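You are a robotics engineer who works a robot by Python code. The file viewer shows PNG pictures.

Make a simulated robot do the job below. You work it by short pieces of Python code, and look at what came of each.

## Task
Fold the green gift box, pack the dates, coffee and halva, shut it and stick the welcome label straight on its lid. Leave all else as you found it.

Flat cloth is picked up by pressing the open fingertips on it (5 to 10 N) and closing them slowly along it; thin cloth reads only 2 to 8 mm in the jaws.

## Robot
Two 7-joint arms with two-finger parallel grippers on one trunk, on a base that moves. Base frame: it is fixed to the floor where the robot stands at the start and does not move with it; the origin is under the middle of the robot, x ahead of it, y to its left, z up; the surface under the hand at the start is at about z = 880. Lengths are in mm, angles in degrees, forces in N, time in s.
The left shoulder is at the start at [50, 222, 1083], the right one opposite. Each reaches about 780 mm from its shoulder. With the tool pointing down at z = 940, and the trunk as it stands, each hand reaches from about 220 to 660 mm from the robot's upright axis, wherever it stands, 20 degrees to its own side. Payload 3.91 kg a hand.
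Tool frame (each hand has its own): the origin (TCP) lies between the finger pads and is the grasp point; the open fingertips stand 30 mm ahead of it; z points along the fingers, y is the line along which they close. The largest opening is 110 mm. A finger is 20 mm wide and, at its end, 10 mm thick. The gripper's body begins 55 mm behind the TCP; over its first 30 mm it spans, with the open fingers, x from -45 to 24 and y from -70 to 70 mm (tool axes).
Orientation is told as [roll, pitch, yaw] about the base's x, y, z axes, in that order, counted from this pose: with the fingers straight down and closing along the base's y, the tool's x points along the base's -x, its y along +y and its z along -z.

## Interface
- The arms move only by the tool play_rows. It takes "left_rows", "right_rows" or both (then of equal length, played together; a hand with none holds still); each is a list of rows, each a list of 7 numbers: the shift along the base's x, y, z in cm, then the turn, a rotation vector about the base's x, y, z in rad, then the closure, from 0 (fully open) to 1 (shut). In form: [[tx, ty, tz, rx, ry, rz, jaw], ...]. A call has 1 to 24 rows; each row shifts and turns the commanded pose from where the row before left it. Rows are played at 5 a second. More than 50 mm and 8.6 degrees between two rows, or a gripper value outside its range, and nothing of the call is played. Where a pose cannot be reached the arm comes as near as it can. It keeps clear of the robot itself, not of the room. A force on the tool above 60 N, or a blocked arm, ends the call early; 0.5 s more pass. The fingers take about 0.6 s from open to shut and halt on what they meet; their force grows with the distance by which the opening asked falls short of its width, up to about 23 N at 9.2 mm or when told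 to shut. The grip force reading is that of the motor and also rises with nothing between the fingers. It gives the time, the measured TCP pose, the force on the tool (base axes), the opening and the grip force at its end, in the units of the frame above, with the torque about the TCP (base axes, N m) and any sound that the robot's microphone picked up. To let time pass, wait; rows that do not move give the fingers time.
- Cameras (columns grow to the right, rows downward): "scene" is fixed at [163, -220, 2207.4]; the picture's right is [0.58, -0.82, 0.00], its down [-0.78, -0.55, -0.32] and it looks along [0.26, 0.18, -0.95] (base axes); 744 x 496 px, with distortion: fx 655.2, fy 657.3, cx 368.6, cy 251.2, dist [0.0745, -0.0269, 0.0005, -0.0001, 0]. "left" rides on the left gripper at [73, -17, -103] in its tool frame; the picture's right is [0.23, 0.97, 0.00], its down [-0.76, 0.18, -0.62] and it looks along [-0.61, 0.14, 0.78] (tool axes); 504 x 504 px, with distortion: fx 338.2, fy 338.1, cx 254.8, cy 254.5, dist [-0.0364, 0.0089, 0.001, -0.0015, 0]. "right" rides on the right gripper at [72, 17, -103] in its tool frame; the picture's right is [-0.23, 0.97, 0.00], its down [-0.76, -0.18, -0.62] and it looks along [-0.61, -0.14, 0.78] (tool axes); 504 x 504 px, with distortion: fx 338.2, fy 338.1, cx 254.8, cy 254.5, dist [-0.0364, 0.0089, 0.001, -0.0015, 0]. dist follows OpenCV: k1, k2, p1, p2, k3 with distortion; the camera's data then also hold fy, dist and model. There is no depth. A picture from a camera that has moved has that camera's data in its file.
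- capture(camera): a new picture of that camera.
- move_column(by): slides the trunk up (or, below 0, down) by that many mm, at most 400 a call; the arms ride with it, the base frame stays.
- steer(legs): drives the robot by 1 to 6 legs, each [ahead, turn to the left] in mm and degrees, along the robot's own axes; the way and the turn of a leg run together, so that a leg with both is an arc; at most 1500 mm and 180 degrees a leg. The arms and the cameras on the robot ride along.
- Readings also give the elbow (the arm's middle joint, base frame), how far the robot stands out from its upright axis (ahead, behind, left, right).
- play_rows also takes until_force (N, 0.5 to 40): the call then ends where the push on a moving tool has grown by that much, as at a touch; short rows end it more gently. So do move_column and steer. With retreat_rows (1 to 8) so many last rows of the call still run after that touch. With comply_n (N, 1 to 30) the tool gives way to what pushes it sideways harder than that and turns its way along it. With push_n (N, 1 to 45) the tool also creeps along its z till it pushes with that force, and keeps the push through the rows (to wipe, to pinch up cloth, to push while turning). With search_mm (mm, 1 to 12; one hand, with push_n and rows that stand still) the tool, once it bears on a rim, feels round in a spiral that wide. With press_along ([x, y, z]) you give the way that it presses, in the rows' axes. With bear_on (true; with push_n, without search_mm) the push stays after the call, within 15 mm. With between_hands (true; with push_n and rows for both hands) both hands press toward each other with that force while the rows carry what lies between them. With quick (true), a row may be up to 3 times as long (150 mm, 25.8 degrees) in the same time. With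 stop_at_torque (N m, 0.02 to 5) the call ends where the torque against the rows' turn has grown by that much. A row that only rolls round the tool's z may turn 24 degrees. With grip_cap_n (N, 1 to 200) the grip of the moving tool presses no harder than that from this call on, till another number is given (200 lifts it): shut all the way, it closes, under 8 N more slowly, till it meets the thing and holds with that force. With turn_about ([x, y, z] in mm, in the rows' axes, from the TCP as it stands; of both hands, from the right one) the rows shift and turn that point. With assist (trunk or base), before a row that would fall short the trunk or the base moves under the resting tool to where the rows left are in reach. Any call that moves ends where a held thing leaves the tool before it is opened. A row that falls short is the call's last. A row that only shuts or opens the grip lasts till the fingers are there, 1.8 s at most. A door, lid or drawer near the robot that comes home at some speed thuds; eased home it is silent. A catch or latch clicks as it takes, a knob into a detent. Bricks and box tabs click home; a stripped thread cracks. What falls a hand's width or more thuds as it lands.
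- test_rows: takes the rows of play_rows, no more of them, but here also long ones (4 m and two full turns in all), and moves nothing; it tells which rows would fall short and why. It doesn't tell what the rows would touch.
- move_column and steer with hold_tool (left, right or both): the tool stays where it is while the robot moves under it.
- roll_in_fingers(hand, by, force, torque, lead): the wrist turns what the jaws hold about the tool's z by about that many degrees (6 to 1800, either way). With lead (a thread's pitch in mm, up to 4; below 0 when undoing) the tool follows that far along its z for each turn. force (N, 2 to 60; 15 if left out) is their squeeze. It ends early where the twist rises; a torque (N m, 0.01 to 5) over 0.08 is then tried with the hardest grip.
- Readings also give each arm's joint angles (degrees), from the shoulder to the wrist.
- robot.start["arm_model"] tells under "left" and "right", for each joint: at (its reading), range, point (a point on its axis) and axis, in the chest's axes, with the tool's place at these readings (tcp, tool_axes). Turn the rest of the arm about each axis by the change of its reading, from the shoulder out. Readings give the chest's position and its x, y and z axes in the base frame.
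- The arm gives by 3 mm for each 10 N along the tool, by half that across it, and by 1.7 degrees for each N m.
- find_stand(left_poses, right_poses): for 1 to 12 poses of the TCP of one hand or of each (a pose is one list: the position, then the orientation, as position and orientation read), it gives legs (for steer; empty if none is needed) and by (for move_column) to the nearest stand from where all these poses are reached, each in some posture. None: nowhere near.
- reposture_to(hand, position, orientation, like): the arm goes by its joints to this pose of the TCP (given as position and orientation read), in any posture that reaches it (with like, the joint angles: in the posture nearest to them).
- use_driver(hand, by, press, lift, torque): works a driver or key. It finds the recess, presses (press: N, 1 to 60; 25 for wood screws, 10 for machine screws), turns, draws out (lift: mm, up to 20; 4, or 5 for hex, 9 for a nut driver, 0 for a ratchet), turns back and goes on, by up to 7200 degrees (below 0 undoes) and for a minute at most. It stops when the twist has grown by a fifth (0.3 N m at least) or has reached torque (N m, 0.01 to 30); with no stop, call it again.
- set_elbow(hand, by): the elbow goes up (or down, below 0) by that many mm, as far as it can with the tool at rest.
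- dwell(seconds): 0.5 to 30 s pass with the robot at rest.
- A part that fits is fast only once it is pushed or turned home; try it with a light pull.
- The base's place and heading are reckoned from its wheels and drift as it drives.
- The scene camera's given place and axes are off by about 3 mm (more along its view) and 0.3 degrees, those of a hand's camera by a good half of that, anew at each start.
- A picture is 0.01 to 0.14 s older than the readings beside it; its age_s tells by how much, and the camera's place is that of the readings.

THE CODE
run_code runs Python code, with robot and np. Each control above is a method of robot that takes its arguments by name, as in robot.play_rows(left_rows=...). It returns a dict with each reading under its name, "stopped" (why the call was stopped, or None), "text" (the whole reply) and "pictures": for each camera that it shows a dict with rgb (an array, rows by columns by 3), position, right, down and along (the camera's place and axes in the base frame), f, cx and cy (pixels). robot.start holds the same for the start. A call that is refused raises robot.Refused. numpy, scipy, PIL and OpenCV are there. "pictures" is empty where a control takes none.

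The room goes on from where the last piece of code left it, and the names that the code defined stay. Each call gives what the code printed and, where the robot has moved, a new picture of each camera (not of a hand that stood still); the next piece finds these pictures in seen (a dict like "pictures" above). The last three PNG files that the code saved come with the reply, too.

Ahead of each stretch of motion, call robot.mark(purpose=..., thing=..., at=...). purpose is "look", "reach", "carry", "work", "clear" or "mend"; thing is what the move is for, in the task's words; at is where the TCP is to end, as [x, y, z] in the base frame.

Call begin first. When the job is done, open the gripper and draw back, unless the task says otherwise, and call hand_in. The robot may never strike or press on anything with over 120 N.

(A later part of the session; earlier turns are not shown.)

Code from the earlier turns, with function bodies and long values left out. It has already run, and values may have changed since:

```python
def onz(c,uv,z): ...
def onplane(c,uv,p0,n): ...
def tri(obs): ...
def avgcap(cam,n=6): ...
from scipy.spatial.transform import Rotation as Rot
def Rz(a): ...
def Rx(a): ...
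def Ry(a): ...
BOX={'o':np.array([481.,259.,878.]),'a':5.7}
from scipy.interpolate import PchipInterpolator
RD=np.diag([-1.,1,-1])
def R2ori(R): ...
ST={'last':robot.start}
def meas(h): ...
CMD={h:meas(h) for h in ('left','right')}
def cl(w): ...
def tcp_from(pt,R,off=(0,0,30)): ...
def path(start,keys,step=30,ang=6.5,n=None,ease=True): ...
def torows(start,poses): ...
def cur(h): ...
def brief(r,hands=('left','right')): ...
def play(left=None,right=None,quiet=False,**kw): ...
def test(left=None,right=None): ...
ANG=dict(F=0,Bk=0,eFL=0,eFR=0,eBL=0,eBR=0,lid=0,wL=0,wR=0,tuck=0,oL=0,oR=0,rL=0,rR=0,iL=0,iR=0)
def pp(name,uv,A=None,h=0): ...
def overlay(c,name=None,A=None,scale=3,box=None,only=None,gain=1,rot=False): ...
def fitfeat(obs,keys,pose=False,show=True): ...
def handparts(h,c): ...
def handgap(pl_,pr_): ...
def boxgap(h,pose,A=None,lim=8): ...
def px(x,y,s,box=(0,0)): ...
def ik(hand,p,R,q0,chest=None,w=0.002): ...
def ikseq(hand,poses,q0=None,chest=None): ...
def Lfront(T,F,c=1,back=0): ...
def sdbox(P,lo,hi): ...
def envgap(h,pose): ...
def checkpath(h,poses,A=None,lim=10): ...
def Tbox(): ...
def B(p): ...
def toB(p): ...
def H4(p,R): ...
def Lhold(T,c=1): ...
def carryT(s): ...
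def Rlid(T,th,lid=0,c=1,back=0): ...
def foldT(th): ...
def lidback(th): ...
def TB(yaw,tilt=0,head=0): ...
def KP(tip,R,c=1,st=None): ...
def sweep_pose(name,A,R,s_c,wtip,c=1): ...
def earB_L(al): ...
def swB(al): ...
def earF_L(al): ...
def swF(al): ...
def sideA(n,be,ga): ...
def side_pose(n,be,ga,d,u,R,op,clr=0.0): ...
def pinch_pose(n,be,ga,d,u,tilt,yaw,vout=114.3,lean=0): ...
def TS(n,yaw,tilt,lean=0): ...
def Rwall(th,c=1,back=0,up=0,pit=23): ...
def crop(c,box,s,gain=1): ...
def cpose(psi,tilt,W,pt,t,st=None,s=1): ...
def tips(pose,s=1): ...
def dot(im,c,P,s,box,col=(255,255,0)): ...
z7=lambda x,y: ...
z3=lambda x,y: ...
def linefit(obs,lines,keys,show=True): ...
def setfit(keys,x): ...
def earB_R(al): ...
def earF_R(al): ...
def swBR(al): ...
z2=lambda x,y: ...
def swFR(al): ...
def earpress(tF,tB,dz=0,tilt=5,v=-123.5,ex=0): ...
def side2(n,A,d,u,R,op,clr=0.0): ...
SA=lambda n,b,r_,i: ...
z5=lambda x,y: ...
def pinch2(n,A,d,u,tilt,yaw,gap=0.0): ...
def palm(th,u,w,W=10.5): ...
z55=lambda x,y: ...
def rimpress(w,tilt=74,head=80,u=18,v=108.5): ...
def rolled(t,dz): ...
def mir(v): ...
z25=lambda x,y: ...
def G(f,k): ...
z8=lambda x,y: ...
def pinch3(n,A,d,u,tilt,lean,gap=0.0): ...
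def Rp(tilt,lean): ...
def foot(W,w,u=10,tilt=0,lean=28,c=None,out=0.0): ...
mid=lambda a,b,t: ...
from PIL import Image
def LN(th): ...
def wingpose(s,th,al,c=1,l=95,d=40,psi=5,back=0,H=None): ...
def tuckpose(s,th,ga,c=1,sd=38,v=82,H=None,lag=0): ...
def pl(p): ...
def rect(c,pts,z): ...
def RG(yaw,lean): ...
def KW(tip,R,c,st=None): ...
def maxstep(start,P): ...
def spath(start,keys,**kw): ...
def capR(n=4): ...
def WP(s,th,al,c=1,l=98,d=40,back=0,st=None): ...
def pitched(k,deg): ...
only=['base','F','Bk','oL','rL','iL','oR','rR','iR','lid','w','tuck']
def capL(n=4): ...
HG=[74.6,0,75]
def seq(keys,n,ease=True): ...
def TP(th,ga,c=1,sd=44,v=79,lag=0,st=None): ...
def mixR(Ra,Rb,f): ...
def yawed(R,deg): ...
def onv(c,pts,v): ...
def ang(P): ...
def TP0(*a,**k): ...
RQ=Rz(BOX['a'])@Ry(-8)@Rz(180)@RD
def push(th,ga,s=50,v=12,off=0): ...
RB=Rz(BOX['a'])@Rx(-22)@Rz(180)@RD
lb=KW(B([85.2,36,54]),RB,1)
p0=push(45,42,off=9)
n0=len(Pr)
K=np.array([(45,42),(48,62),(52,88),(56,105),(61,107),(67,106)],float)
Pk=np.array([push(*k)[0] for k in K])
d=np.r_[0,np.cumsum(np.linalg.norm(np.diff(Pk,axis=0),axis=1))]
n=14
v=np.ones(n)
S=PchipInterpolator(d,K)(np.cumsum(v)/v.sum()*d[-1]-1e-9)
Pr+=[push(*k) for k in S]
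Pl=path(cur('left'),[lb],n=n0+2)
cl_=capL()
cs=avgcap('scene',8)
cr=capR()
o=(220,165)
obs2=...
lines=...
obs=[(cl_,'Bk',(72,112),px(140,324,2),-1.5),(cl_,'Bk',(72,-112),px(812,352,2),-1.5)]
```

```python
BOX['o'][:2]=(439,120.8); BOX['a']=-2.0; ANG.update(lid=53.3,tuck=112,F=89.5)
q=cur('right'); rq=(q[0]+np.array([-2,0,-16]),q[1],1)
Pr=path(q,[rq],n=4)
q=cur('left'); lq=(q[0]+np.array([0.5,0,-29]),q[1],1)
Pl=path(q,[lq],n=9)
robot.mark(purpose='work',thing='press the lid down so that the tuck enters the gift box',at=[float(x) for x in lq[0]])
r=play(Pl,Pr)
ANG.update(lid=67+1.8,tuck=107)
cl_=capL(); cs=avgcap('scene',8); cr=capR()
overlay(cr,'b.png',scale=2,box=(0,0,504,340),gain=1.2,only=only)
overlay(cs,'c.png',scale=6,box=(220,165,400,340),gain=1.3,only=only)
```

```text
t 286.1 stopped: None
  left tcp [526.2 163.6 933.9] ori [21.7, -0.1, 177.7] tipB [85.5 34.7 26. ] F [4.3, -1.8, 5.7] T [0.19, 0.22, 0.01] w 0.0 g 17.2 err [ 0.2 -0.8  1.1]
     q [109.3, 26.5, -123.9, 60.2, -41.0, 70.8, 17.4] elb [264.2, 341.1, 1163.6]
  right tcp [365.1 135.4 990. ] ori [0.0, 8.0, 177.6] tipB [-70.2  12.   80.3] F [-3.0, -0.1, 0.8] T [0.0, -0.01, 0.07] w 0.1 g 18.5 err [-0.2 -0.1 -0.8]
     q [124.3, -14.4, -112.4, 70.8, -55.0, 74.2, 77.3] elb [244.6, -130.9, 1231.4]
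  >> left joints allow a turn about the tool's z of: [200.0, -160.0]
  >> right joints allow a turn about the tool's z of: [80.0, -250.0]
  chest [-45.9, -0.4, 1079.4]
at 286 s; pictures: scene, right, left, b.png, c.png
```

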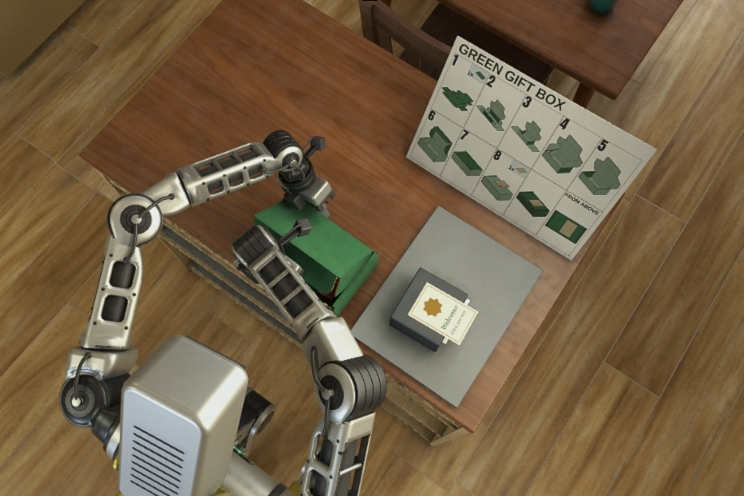

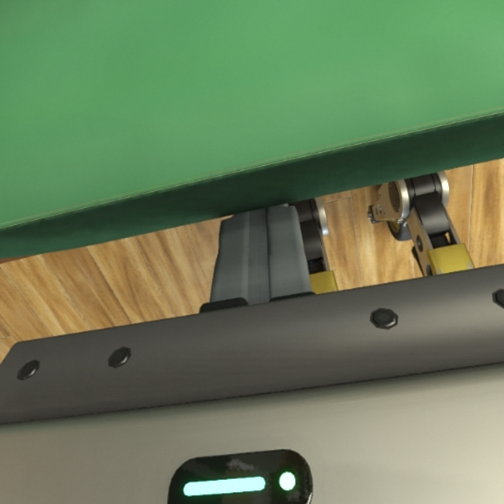

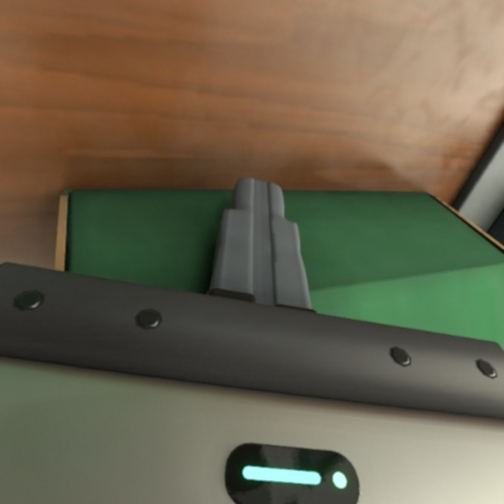

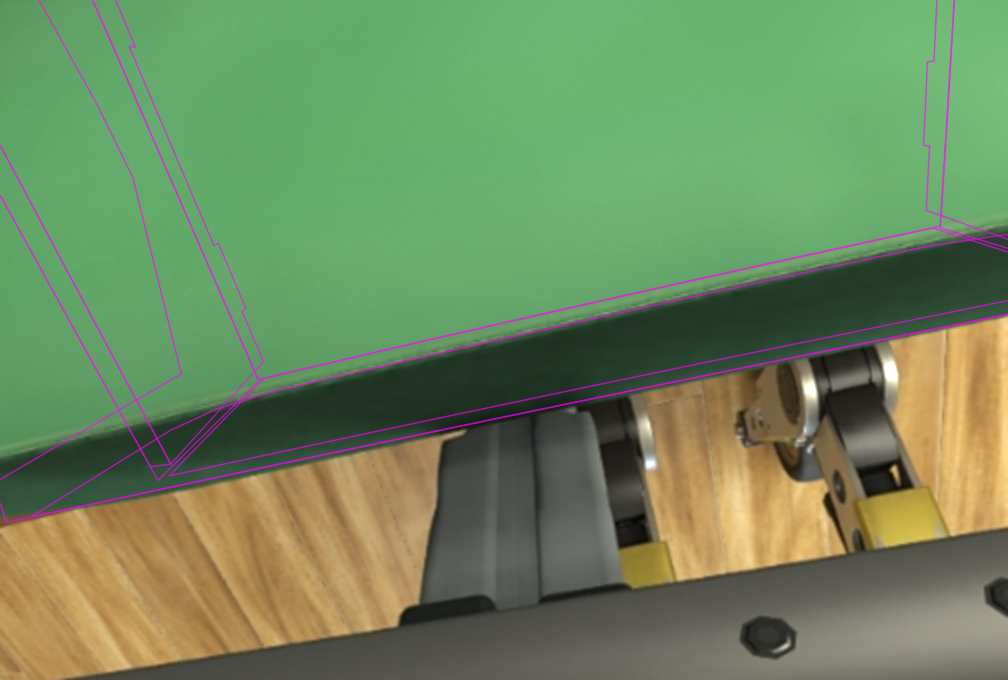

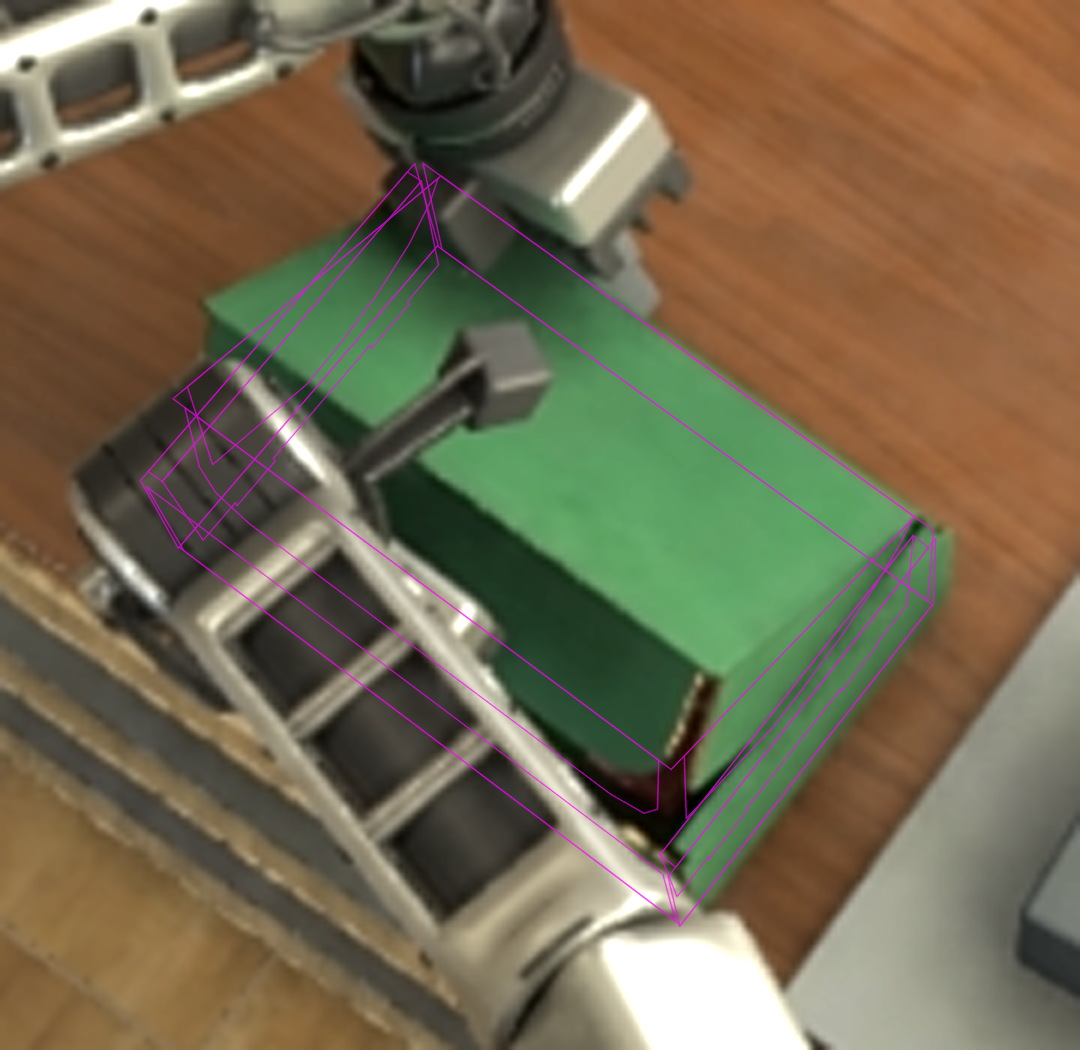

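```python
def rotabout(q,c,axis,deg):
    Rr=Rot.from_rotvec(np.array(axis)*np.radians(deg)).as_matrix(); return (c+Rr@(q[0]-c),Rr@q[1],q[2])
ax=Rz(BOX['a'])@np.array([0,1.,0]); hc=B(HG); q=cur('left')
Pl=[rotabout(q,hc,ax,-a) for a in (2,5,8.5,12,15.5,19,21.5,23)]
print([handgap(a,cur('right')) for a in Pl[::3]+[Pl[-1]]])
for a in (Pl[3],Pl[-1]): print(toB(a[0]+a[1][:,2]*30).round(0),[g for g in boxgap('left',a,lim=6)[0] if g[1] in('oL','rL','iL','Bk')])
t=robot.test_rows(left_rows=torows(CMD['left'],Pl)); print(t['text']); ikseq('left',[Pl[-1]])
```

```text
[(43.5, 'body', 'cam'), (41.9, 'body', 'cam'), (44.9, 'body', 'cam'), (44.8, 'wrist', 'body')]
[96. 35. 28.] [('finger', 'Bk', 0.6), ('body', 'oL', 3.5), ('body', 'rL', 3.3), ('body', 'iL', 5.4)]
[104.  35.  33.] [('finger', 'Bk', 0.6), ('body', 'oL', 2.5), ('body', 'rL', 1.3), ('body', 'iL', 0.7)]
every row is in reach
[ 116.   36. -128.   83.  -56.   42.   24.] err 0.0 elb [ 233.  386. 1179.] wr [ 468.  238. 1101.]
at 286 s; pictures: scene
```

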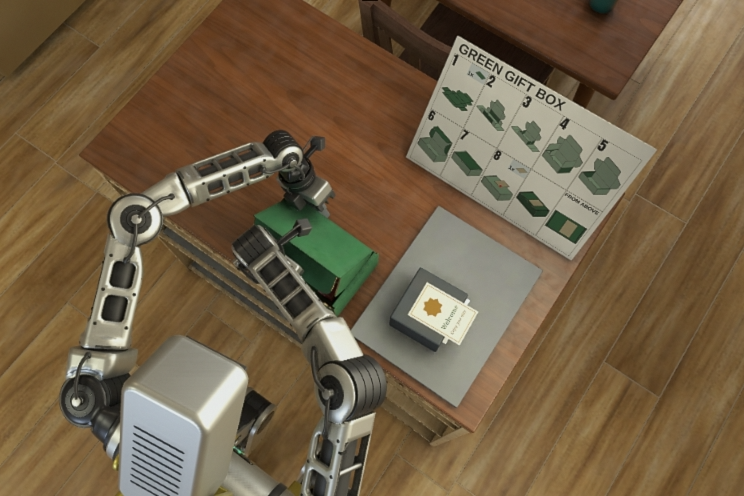

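```python
RB=cur('left')[1]
def LT(u,w,v=40,st=None): return KW(B([u,v,w]),RB,1,st)
ks=[LT(86,62,37,16),LT(85.8,78.5,38,9),LT(77,88,40,9),LT(60,102,44,12),LT(41,117,48,12)]
Pl=spath(cur('left'),ks,ease=False)
print([toB(a[0]+a[1][:,2]*30).round(0).tolist() for a in Pl])
def lidpt(th,l,v=48,dz=0):
    L,N=LN(th); c=np.array(HG)+L*l-N*1.25; return LT(c[0]+10,c[2]+3+dz,v,6)
P2=spath(Pl[-1],[lidpt(58,59,dz=-2),lidpt(66,59,dz=-2.5),lidpt(71,59,dz=-2.5)])
print([toB(a[0]+a[1][:,2]*30).round(0).tolist() for a in P2])
print([handgap(a,cur('right')) for a in (Pl[-1],P2[-1])])
t=robot.test_rows(left_rows=torows(CMD['left'],Pl+P2)); print(t['text'])
```

```text
[[86.0, 36.0, 43.0], [86.0, 37.0, 57.0], [86.0, 37.0, 68.0], [86.0, 38.0, 76.0], [84.0, 39.0, 83.0], [76.0, 40.0, 89.0], [68.0, 42.0, 96.0], [59.0, 44.0, 103.0], [50.0, 46.0, 110.0], [41.0, 48.0, 117.0]]
[[39.0, 48.0, 115.0], [36.0, 48.0, 110.0], [34.0, 48.0, 106.0], [31.0, 48.0, 101.0], [30.0, 48.0, 98.0], [29.0, 48.0, 96.0]]
[(6.3, 'body', 'cam'), (11.0, 'body', 'cam')]
every row is in reach
at 286 s; pictures: scene
```

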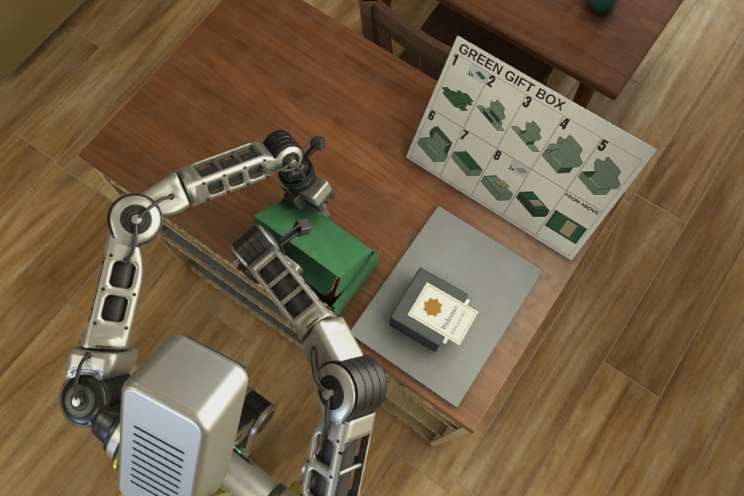

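```python
ks=[LT(86,62,39,16),LT(85.8,78.5,43,9),LT(77,88,48,10),LT(60,102,56,13),LT(42,116,64,13)]
Pl=spath(cur('left'),ks,ease=False)
P2=spath(Pl[-1],[lidpt(58,57,64,dz=-2),lidpt(66,57,64,dz=-2.5),lidpt(71,57,64,dz=-2.5)])
print([handgap(a,cur('right')) for a in (Pl[-1],P2[-1])])
robot.mark(purpose='work',thing='press the lid down so that the tuck enters the gift box',at=[float(x) for x in P2[-1][0]])
r=play(Pl+P2,None); brief(r,('right',))
ANG.update(lid=69+1.8,tuck=106)
cl_=capL(); cs=avgcap('scene',8); cr=capR()
overlay(cr,'b.png',scale=2,box=(0,0,504,340),gain=1.2,only=only)
overlay(cs,'c.png',scale=6,box=(220,165,400,340),gain=1.3,only=only)
```

```text
[(22.2, 'body', 'cam'), (25.7, 'body', 'cam')]
t 289.8 stopped: None
  left tcp [ 471.8  195.8 1006.9] ori [22.2, 0.3, 177.7] tipB [30.2 64.8 99.1] F [1.0, -0.6, 6.4] T [-0.05, 0.0, 0.0] w 0.0 g 17.1 err [-1.   0.9  3.8]
     q [121.9, 38.6, -123.2, 77.0, -43.3, 74.8, 23.9] elb [215.0, 397.7, 1201.3]
  >> left joints allow a turn about the tool's z of: [200.0, -160.0]
  chest [-46.1, -0.4, 1079.3]
t 289.8 stopped: None
  right tcp [364.7 135.2 989.7] ori [0.0, 7.9, 177.6] tipB [-70.6  11.8  80. ] F [-2.4, 0.7, -0.2] T [0.03, 0.07, 0.0] w 0.1 g 18.1 err [-0.6 -0.3 -1.1]
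     q [124.2, -14.4, -112.4, 70.7, -54.9, 74.4, 77.3] elb [244.6, -130.9, 1231.4]
  >> left joints allow a turn about the tool's z of: [200.0, -160.0]
  chest [-46.1, -0.4, 1079.3]
at 290 s; pictures: scene, left, b.png, c.png
```

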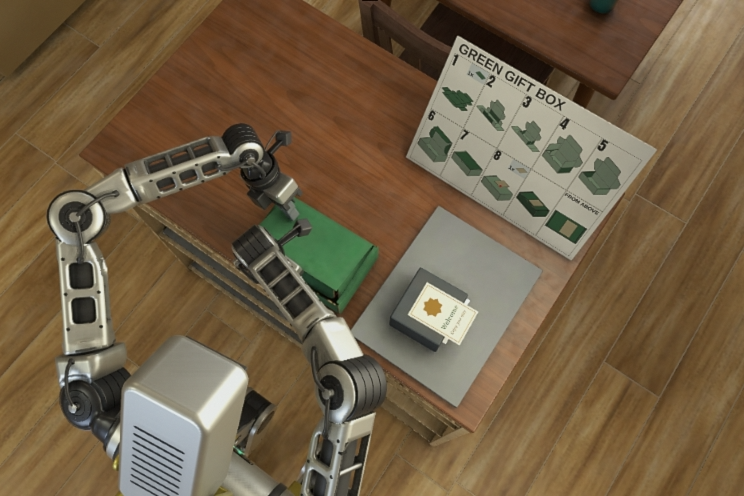

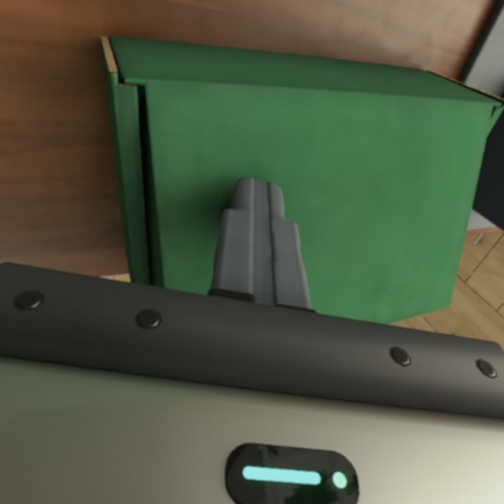

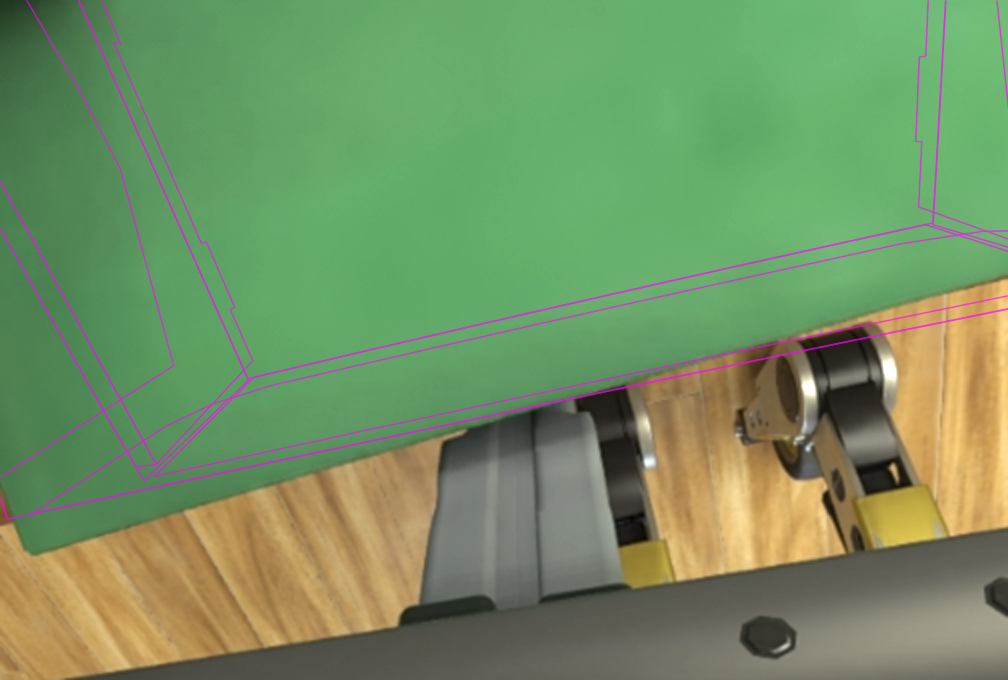

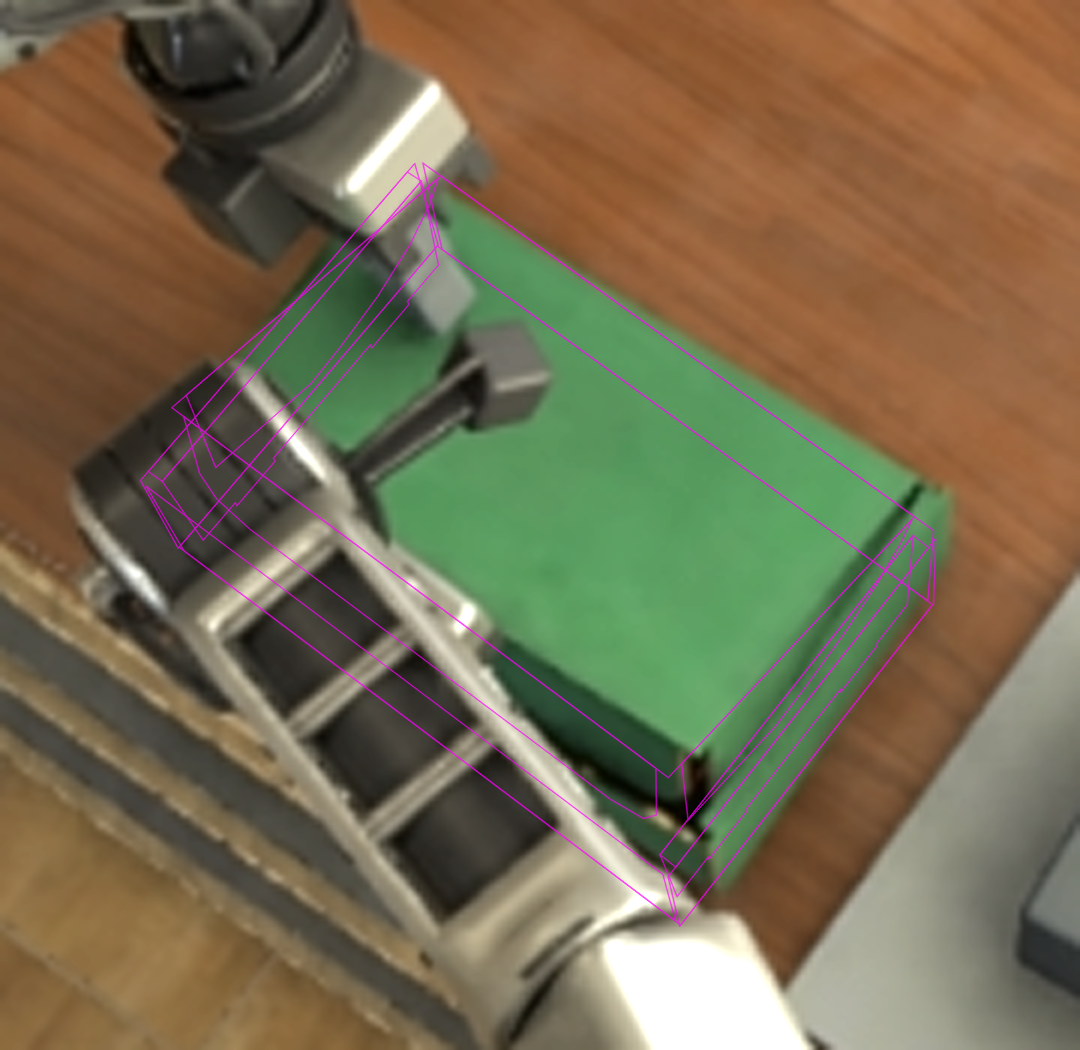

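```python
Image.fromarray(crop(cs,(295,255,365,325),14,1.7)).save('a.png')
obs=[(cr,'lid',(284,101.5),px(30,554,2),-1.2),(cl_,'lid',(284,-101.5),(450,308),-1.2),(cl_,'lid',(145.5,101.5),(145,84),-1.2),(cl_,'lid',(145.5,-101.5),(494,104),-1.2),(cl_,'Bk',(72,112),(109,38),-1.5),(cl_,'Bk',(72,-112),(426,70),-1.5)]
lines=[(cr,'lid',(284,100),(284,-100),px(1000,279,2),-1.2)]
xf=linefit(obs,lines,['lid'])
o=(220,165)
obs2=[(cs,'lid',(284,-101.5),px(697,752,6,o),-1.2),(cs,'lid',(145.5,-101.5),px(917,484,6,o),-1.2),(cs,'oR',(72,-112.7),px(952,552,6,o),-2),(cs,'oR',(-72,-112.7),px(722,893,6,o),-2)]
x2=fitfeat(obs2,['lid'],pose=True)
setfit(['lid'],xf); print(pp('tuck',(351,0)),toB(meas('right')[0]+meas('right')[1]@[10,0,30]))
overlay(cs,'c.png',scale=6,box=(220,165,400,340),gain=1.3,only=only)
```

```text
{'lid': 70.5, 'x': 440.4, 'y': 124.6, 'a': 2.5} res [-1.4 -2.5 -0.5 -1.9  3.6 -0.4  0.7  1.2 -2.8  5.7 -5.1  4.1  4.4]
{'lid': np.float64(73.7), 'x': np.float64(446.8), 'y': np.float64(122.0), 'a': np.float64(1.9)} res [ 0.   0.   0.9 -2.6 -0.7  1.9 -0.3  0.8]
[-60.9   0.   58.5] [-61.2  12.6  81.4]
at 290 s; pictures: a.png, c.png
```

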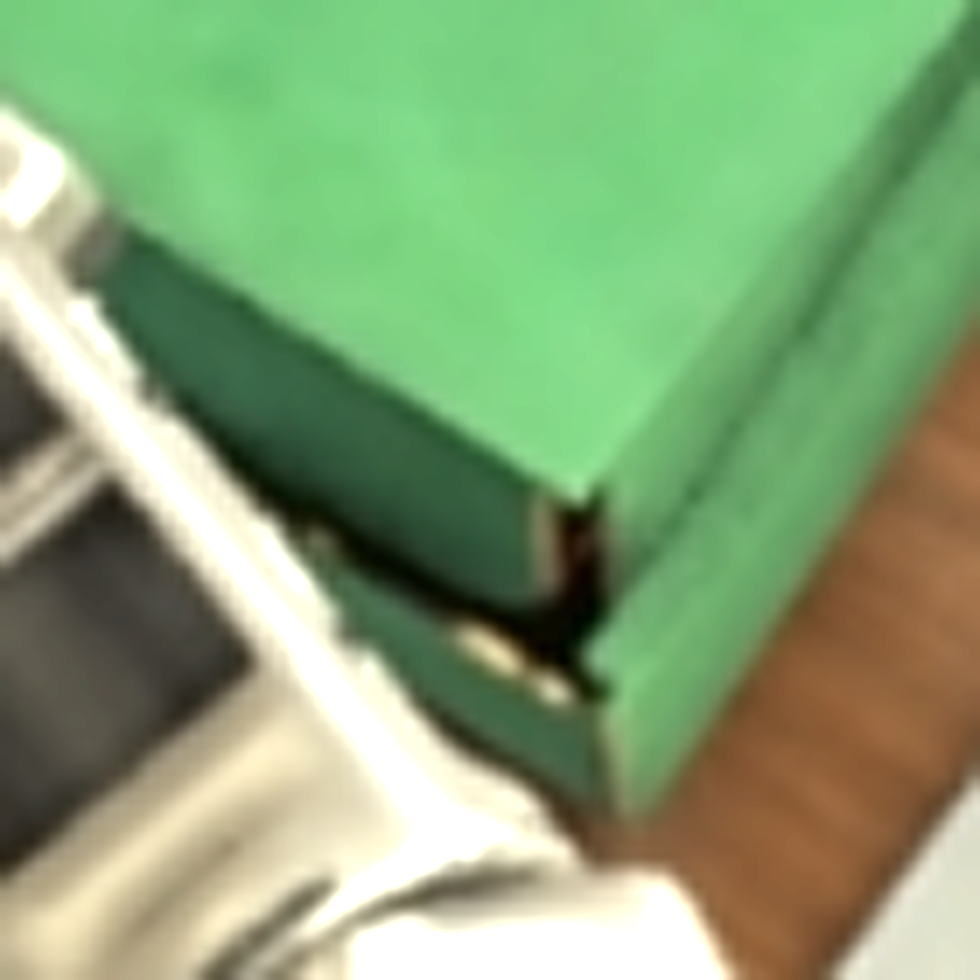

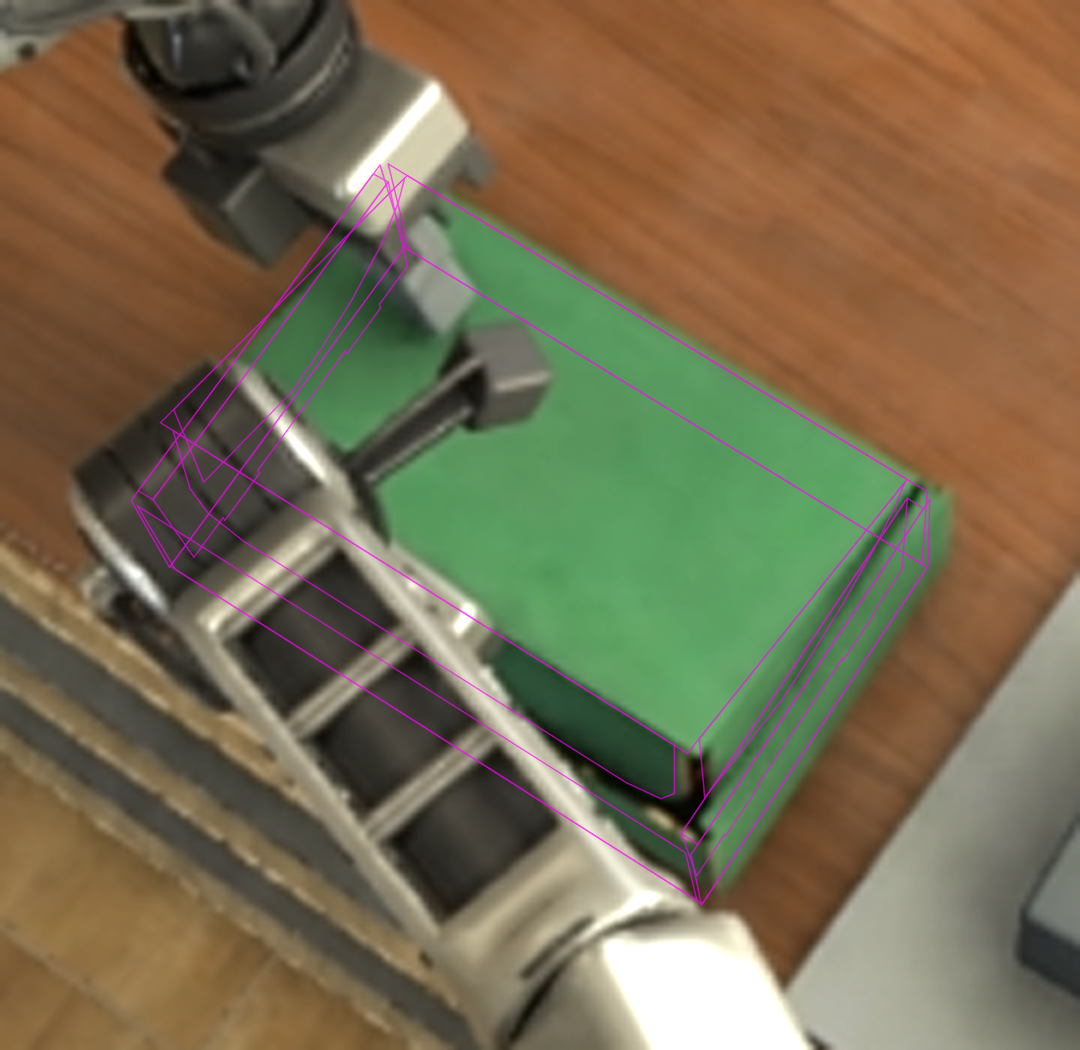

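```python
BOX['o'][:2]=(442,124); BOX['a']=2.2
def RH(head,pitch,side):
    "fingers along heading, pitched down; closing vertical; side=+1: camera to the hand's left"
    h=np.radians(head); p=np.radians(pitch); z=np.array([np.cos(h)*np.cos(p),np.sin(h)*np.cos(p),-np.sin(p)]); x=side*np.array([-np.sin(h),np.cos(h),0]); return np.c_[x,np.cross(z,x),z]
def pl(p): return [float(x) for x in np.r_[p[0],R2ori(p[1])]]
for side in (-1,1):
    Rg=RH(93.6,0,side); Rs=RH(2.2,8,side); q0=cur('right')
    P=spath(q0,[KW([345,60,1010],mixR(q0[1],Rg,0.1),1),KW([380,-120,1025],mixR(q0[1],Rg,0.5),1),KW([455,-265,990],mixR(q0[1],Rg,0.9),1),KW([490,-245,958],Rg,1),KW([488,-210,958],Rg,1),KW([488,-215,1000],Rg,1),KW([430,-60,1020],mixR(Rg,Rs,0.5),1),KW(B([-37,-18,100]),Rs,1),KW(B([-37,-18,89]),Rs,1)],step=45,ang=8)
    print(side,len(P)); 
    q=np.array(ST['last']['right_joint angles'])
    for i,k in enumerate(P):
        q,e,el,wr=ik('right',k[0],k[1],q)
        if i%4==0 or i==len(P)-1: print(i,(k[0]+k[1][:,2]*30).round(0),q.round(0),round(e,1),el.round(0),wr.round(0))
    t=robot.test_rows(right_rows=torows(CMD['right'],P[1::3][:23]+[P[-1]])); print(t['text'])
```

```text
-1 29
0 [361. 118. 977.] [ 127.   -9. -111.   78.  -55.   73.   79.] 0.0 [ 240. -158. 1249.] [ 331.  111. 1194.]
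4 [ 355.  -24. 1017.] [ 127.   35. -108.  109.  -55.   60.   67.] 0.0 [ 210. -379. 1228.] [ 335. -118. 1215.]
8 [ 396. -173. 1024.] [ 109.   66. -101.   98.  -33.   67.   22.] 0.0 [ 137. -486. 1120.] [ 392. -354. 1149.]
12 [ 472. -260.  975.] [ 82.  52. -95.  48.  -3.  95. -12.] 0.0 [ 202. -443. 1050.] [ 484. -479.  995.]
16 [ 485. -200. 1010.] [ 83.  58. -92.  71.   2.  70.  -9.] 0.0 [ 177. -465. 1057.] [ 458. -419. 1012.]
20 [ 435.  -80. 1020.] [ 76.  67. -84. 125.   3.  -5.  -9.] 0.0 [ 134. -489. 1049.] [ 304. -256. 1033.]
24 [ 413.   53. 1009.] [ 72.  22. -85. 130.  -7. -84.  -8.] 0.0 [ 275. -314.  994.] [ 212.  -35. 1033.]
28 [406. 105. 969.] [  68.   -5.  -91.  108.  -15. -110.   -5.] 0.0 [ 277. -177.  968.] [ 188.   96. 1000.]
every row is in reach
1 38
0 [361. 116. 976.] [ 129.  -10. -111.   79.  -57.   72.   78.] 0.0 [ 235. -153. 1255.] [ 319.  116. 1192.]
4 [ 352.    6. 1013.] [ 143.   15. -114.  119.  -81.   58.   77.] 0.0 [ 186. -283. 1307.] [ 236.  -21. 1198.]
8 [ 368.  -71. 1020.] [ 145.   41. -126.  141. -121.   47.   68.] 0.0 [ 149. -407. 1264.] [ 210. -148. 1152.]
12 [ 385. -140. 1026.] [ 148.   76. -147.  141. -137.   20.   21.] 0.0 [  61. -509. 1140.] [ 229. -277. 1099.]
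16 [ 414. -223. 1016.] [ 128.   86. -137.  113.    2.   33. -154.] 0.0 [  39. -519. 1088.] [ 303. -411. 1040.]
20 [ 454. -265.  990.] [  61.   65.  -64.   72.  -10.   76. -172.] 0.0 [ 131. -485. 1017.] [ 419. -482.  990.]
24 [ 488. -215.  998.] [  54.   30.  -11.   50.  -59.  105. -165.] 0.0 [ 226. -369.  944.] [ 502. -434.  998.]
28 [ 451. -124. 1019.] [  25.   34.   -5.  111.  -82.   57. -129.] 0.0 [ 126. -386.  862.] [ 353. -320. 1028.]
32 [ 419.   10. 1015.] [   6.  -23.  -15.  134. -164.   67. -117.] 15.5 [  52. -102.  811.] [ 242. -122. 1027.]
36 [406. 105. 981.] [ -18.  -23.  -33.  117. -164.    8. -136.] 117.5 [-64. -96. 818.] [197.  -4. 900.]
37 [406. 105. 969.] [ -19.  -23.  -33.  115. -164.    6. -137.] 115.2 [-69. -96. 819.] [194.  -0. 890.]
right hand would fall short: row 4, 5, 12, 13, 14 (row 4: joint 4 at its end (1 is at the shoulder); short by 18.0 mm and 7.0 degrees; another posture of the arm reaches the last pose; with assist the robot looks for a place from which the rows are in reach)
at 290 s; pictures: scene
```

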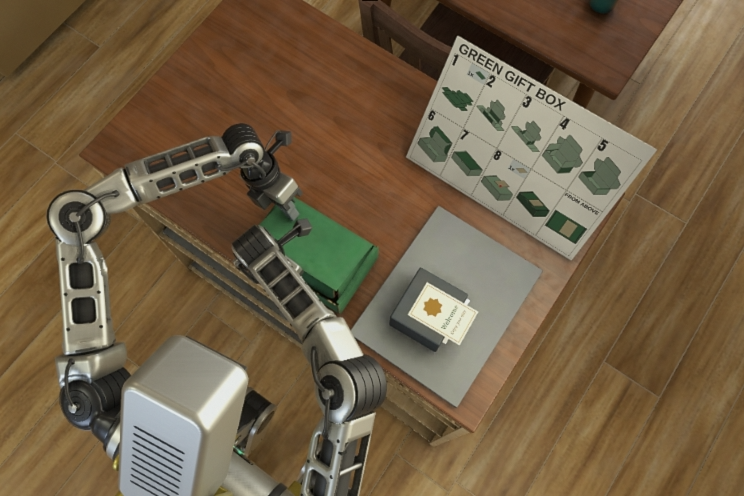

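```python
side=-1; Rg=RH(93.6,0,side); q0=cur('right'); t0=q0[0]+q0[1][:,2]*30
ks=[KW(t0+[-16,0,4],q0[1],1,10),KW([338,85,995],mixR(q0[1],Rg,0.06),1,36),KW([370,-110,1025],mixR(q0[1],Rg,0.48),cl(10),44),KW([448,-262,992],mixR(q0[1],Rg,0.88),cl(22),40),KW([486,-256,960],Rg,cl(24),22)]
Pr=spath(q0,ks,ang=7.5)
checkpath('right',Pr[2:],lim=10)
ql=cur('left'); print(toB(ql[0]+ql[1][:,2]*30))
RB=Rz(BOX['a'])@Rx(-18)@Rz(180)@RD
Pl=[ql]*3+spath(ql,[KW(B([15,54,88]),mixR(ql[1],RB,0.5),1,5),KW(B([-5,44,79.5]),RB,1,5)])
print(len(Pr),len(Pl),min(handgap(Pl[min(i,len(Pl)-1)],Pr[i])[0] for i in range(0,len(Pr),2)))
t=robot.test_rows(left_rows=torows(CMD['left'],Pl+[Pl[-1]]*(len(Pr)-len(Pl))),right_rows=torows(CMD['right'],Pr)); print(t['text'])
if 'every row is in reach' in t['text']:
    robot.mark(purpose='reach',thing='welcome label (the left hand shuts the lid meanwhile)',at=[float(x) for x in ks[-1][0]])
    r=play(Pl,Pr)
```

```text
right 16 {'stand': 25, 'table': 16, 'tray': 33, 'card': 176}
[32.6 58.5 95.2]
18 14 26.5
every row is in reach
t 293.9 stopped: None
  left tcp [435.2 177.2 987.2] ori [17.9, 0.2, -177.8] tipB [-4.7 44.2 78.7] F [1.6, 0.2, 3.8] T [0.05, -0.03, 0.02] w 0.0 g 17.6 err [ 0.2  0.2 -0.8]
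     q [125.3, 41.2, -124.7, 91.5, -50.1, 68.9, 38.5] elb [204.2, 408.0, 1209.5]
  right tcp [ 487.6 -286.1  958.6] ori [-90.1, 0.2, -176.5] tipB [  29.1 -381.6   78.7] F [-0.1, -0.4, 0.1] T [0.03, 0.0, -0.01] w 24.0 g 0.1 err [-0.3 -0.2 -1.4]
     q [78.3, 44.0, -96.9, 35.7, 4.1, 101.9, -16.1] elb [225.9, -411.9, 1030.6]
  >> left joints allow a turn about the tool's z of: [220.0, -140.0]
  >> right joints allow a turn about the tool's z of: [200.0, -160.0]
  chest [-44.9, 0.9, 1080.6]
at 294 s; pictures: scene, right, left
```

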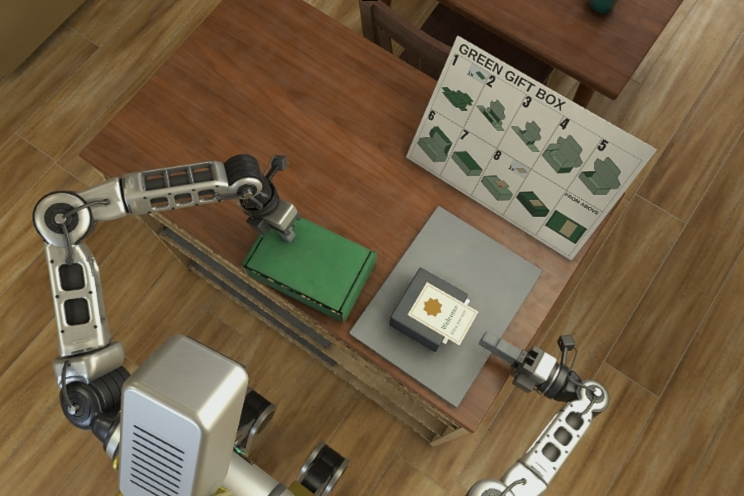

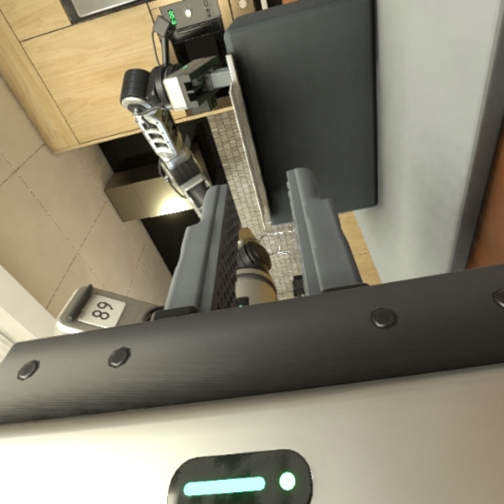

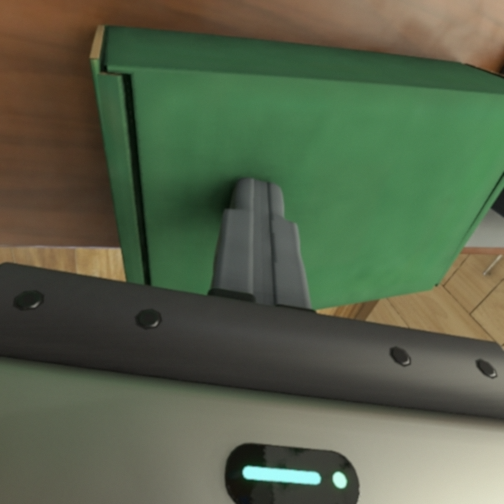

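```python
ql=cur('left')
Pl=[(ql[0]+np.array([0,0,-1.5*(i+1)]),ql[1],1) for i in range(6)]
robot.mark(purpose='work',thing='press the lid of the gift box home',at=[float(x) for x in Pl[-1][0]])
r=play(Pl,None,until_force=6)
cl_=capL(); cs=avgcap('scene',10); cr=capR()
Image.fromarray(crop(cs,(235,200,395,335),7,1.4)).save('a.png')
Image.fromarray(crop(cr,(180,10,330,250),4.3,1.3)).save('b.png')
Image.fromarray(crop(cs,(380,260,520,370),7,1.0)).save('c.png')
```

```text
t 295.8 stopped: stopped in row 6 (left hand): the force on the tool changed by as much as was asked; the commanded pose now lies on the row's line, as far along as the tool got
  left tcp [434.2 177.8 984.6] ori [17.9, 0.1, -177.8] tipB [-5.7 44.8 76.1] F [0.1, 0.1, 1.9] T [0.02, -0.01, 0.04] w 0.0 g 17.0 err [0. 0. 0.]
     q [125.0, 41.3, -124.7, 91.7, -50.4, 68.6, 38.5] elb [203.3, 409.0, 1204.9]
  >> left joints allow a turn about the tool's z of: [220.0, -140.0]
  >> stopped in row 6 (left hand): the force on the tool changed by as much as was asked; the commanded pose now lies on the row's line, as far along as the tool got
  chest [-45.0, 0.9, 1080.5]
at 296 s; pictures: scene, left, a.png, b.png, c.png
```

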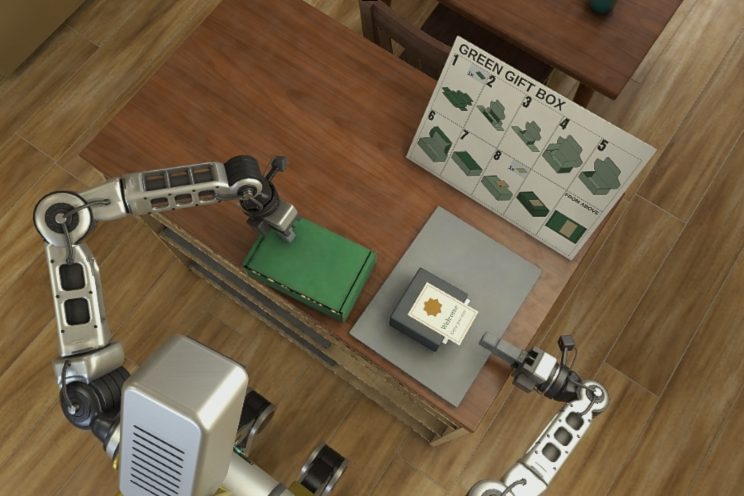

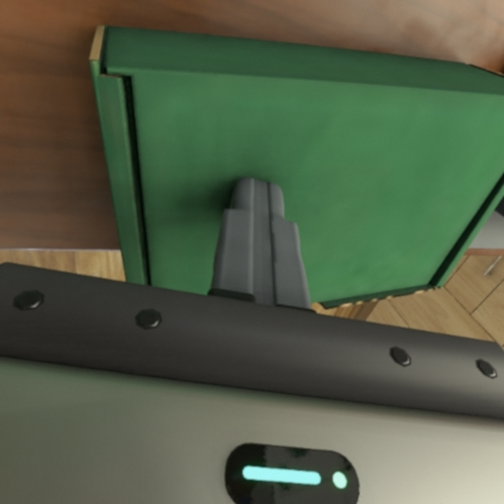

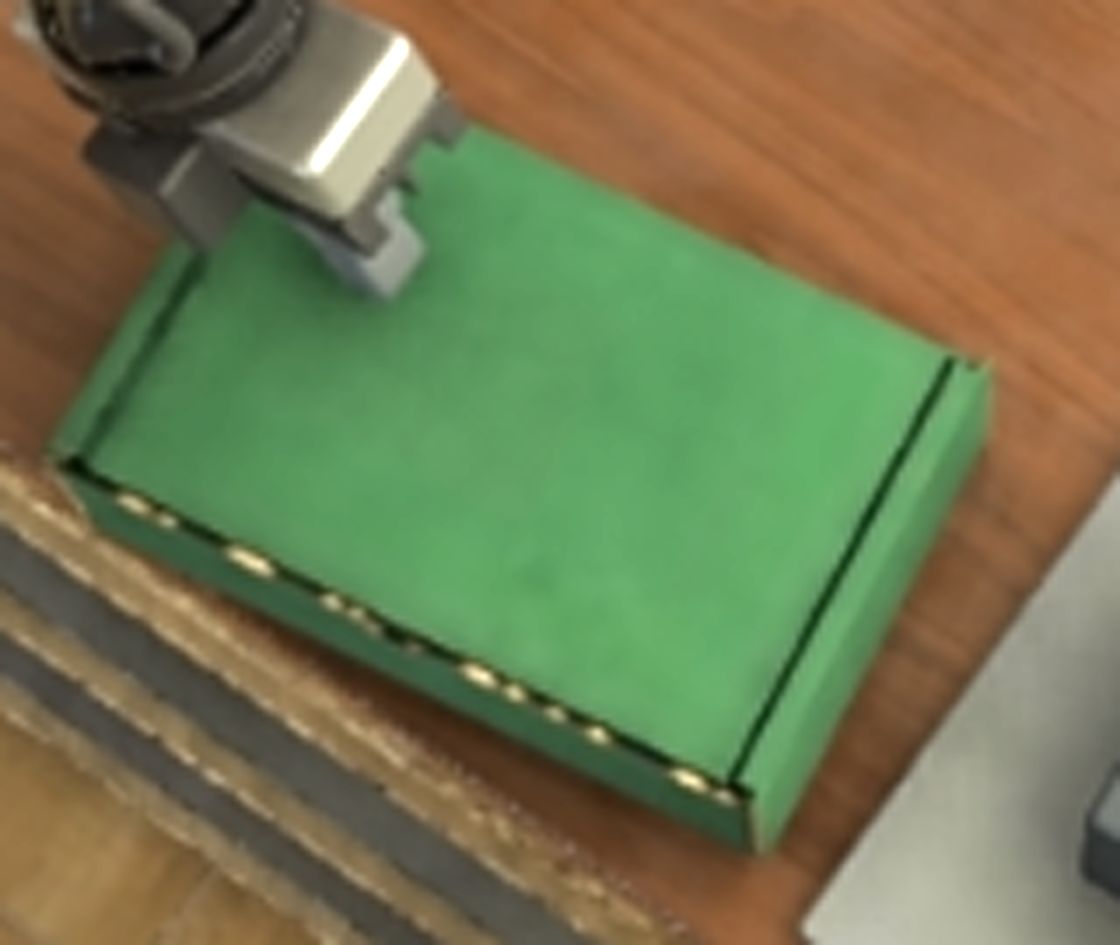

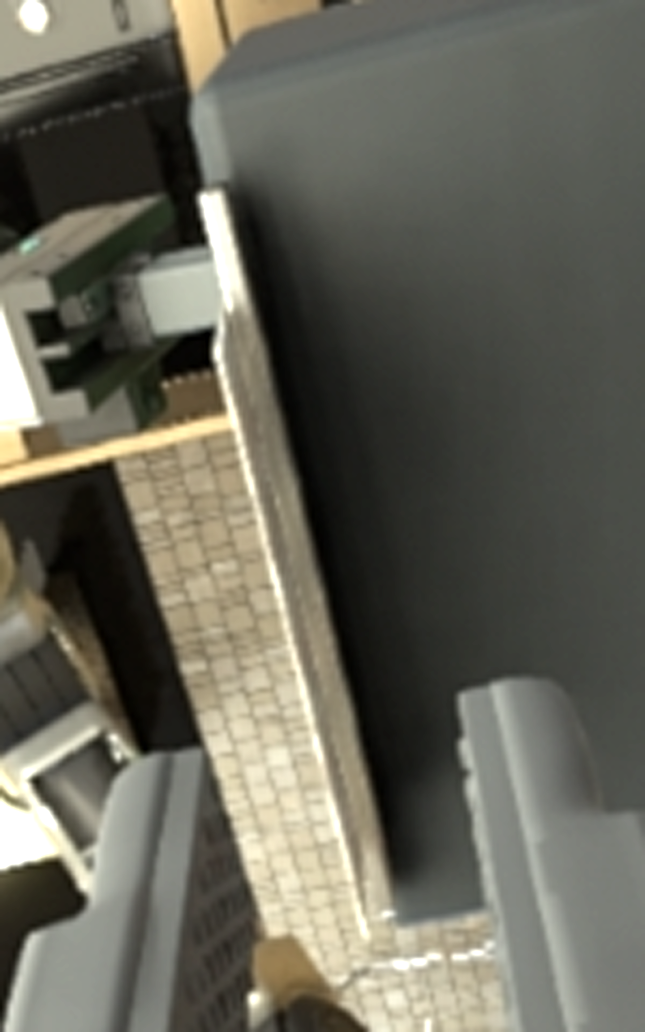

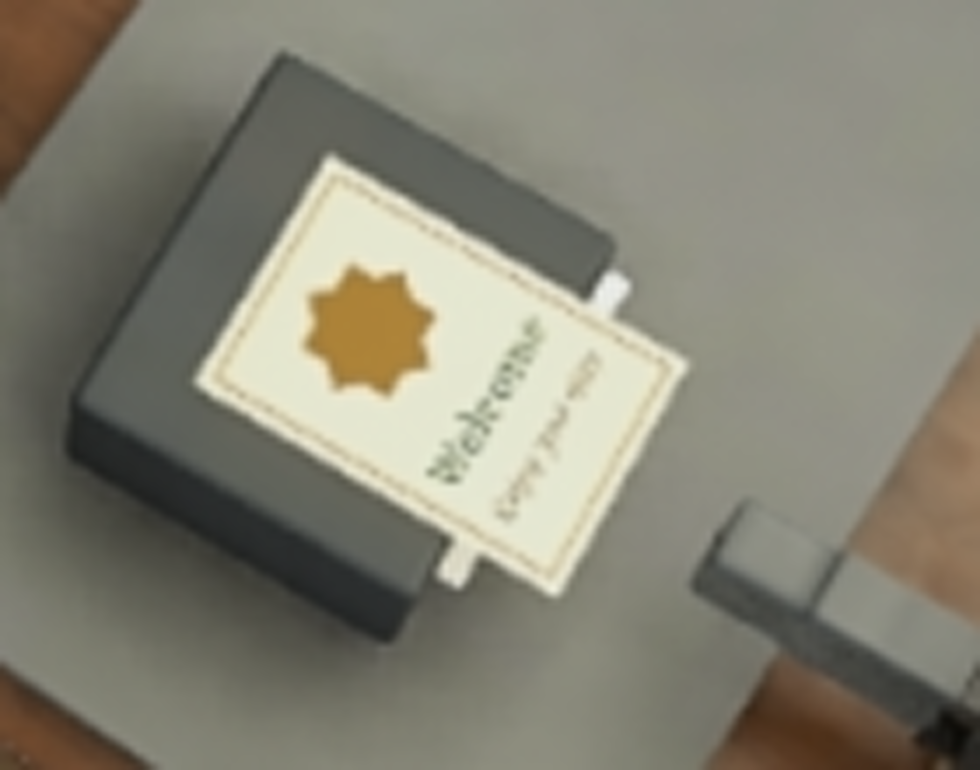

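```python
o=(380,260); ob=(180,10)
sp=[px(*p,7,o) for p in [(330,153),(691,364),(557,598),(193,381)]]
print(tri([(cr,px(217,350,4.3,ob)),(cs,sp[1])]),tri([(cr,px(368,940,4.3,ob)),(cs,sp[2])]))
for z in (958,961,964): rect(cs,sp,z)
print(onz(cs,np.array(sp),961).round(1).tolist())
print('bar',onz(cs,np.array([px(632,284,7,o),px(463,592,7,o),px(614,268,7,o),px(437,578,7,o)]),959).round(1).tolist())
p,R=meas('right')
Q=onplane(cr,np.array([px(458,695,4.3,ob),px(203,748,4.3,ob)]),p+R[:,0]*10,R[:,0]); print('R fingers',((Q-p)@R).round(1).tolist())
print('bar underside',onplane(cr,np.array([px(228,190,4.3,ob),px(202,192,4.3,ob),px(395,915,4.3,ob)]),[488,-203,0],Rz(3.6)@np.array([0,1.,0])).round(1).tolist())
o=(235,200)
bp=[px(*p,7,o) for p in [(953,359),(735,778),(82,457)]]
P=onz(cs,np.array(bp),955); print(P.round(1).tolist(),np.degrees(np.arctan2(*(P[0]-P[1])[[1,0]])),np.degrees(np.arctan2(*(P[2]-P[1])[[1,0]]))-90,(P[0]+P[2])/2,np.linalg.norm(P[0]-P[1]),np.linalg.norm(P[2]-P[1]))
```

```text
(array([ 525. , -225.4,  962.7]), [array([0.5, 0.9]), array([ 0.1, -0.2])]) (array([ 449.1, -229.7,  962.8]), [array([0.5, 1.3]), array([-0. , -0.4])])
ctr [ 484.1 -170.3  958. ] e1 115.4 -86.4 e2 76.7 -176.3
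ctr [ 483.3 -170.4  961. ] e1 115.1 -86.4 e2 76.5 -176.3
ctr [ 482.6 -170.5  964. ] e1 114.8 -86.4 e2 76.3 -176.3
[[517.9, -110.5, 961.0], [525.0, -225.5, 961.0], [448.8, -230.2, 961.0], [441.5, -115.5, 961.0]]
bar [[535.5, -200.0, 959.0], [435.9, -208.4, 959.0], [536.5, -193.5, 959.0], [435.0, -200.5, 959.0]]
R fingers [[10.0, 13.9, 32.8], [10.0, -12.7, 33.3]]
bar underside [[534.9, -200.0, 959.9], [535.4, -200.0, 962.8], [436.0, -206.3, 960.8]]
[[507.9, 17.5, 955.0], [372.2, -3.4, 955.0], [340.9, 203.8, 955.0]] 8.752408386860694 8.597494215421605 [424.4 110.6 955. ] 137.24785310549473 209.48128857377338
at 296 s; pictures: none, as the robot has not moved
```

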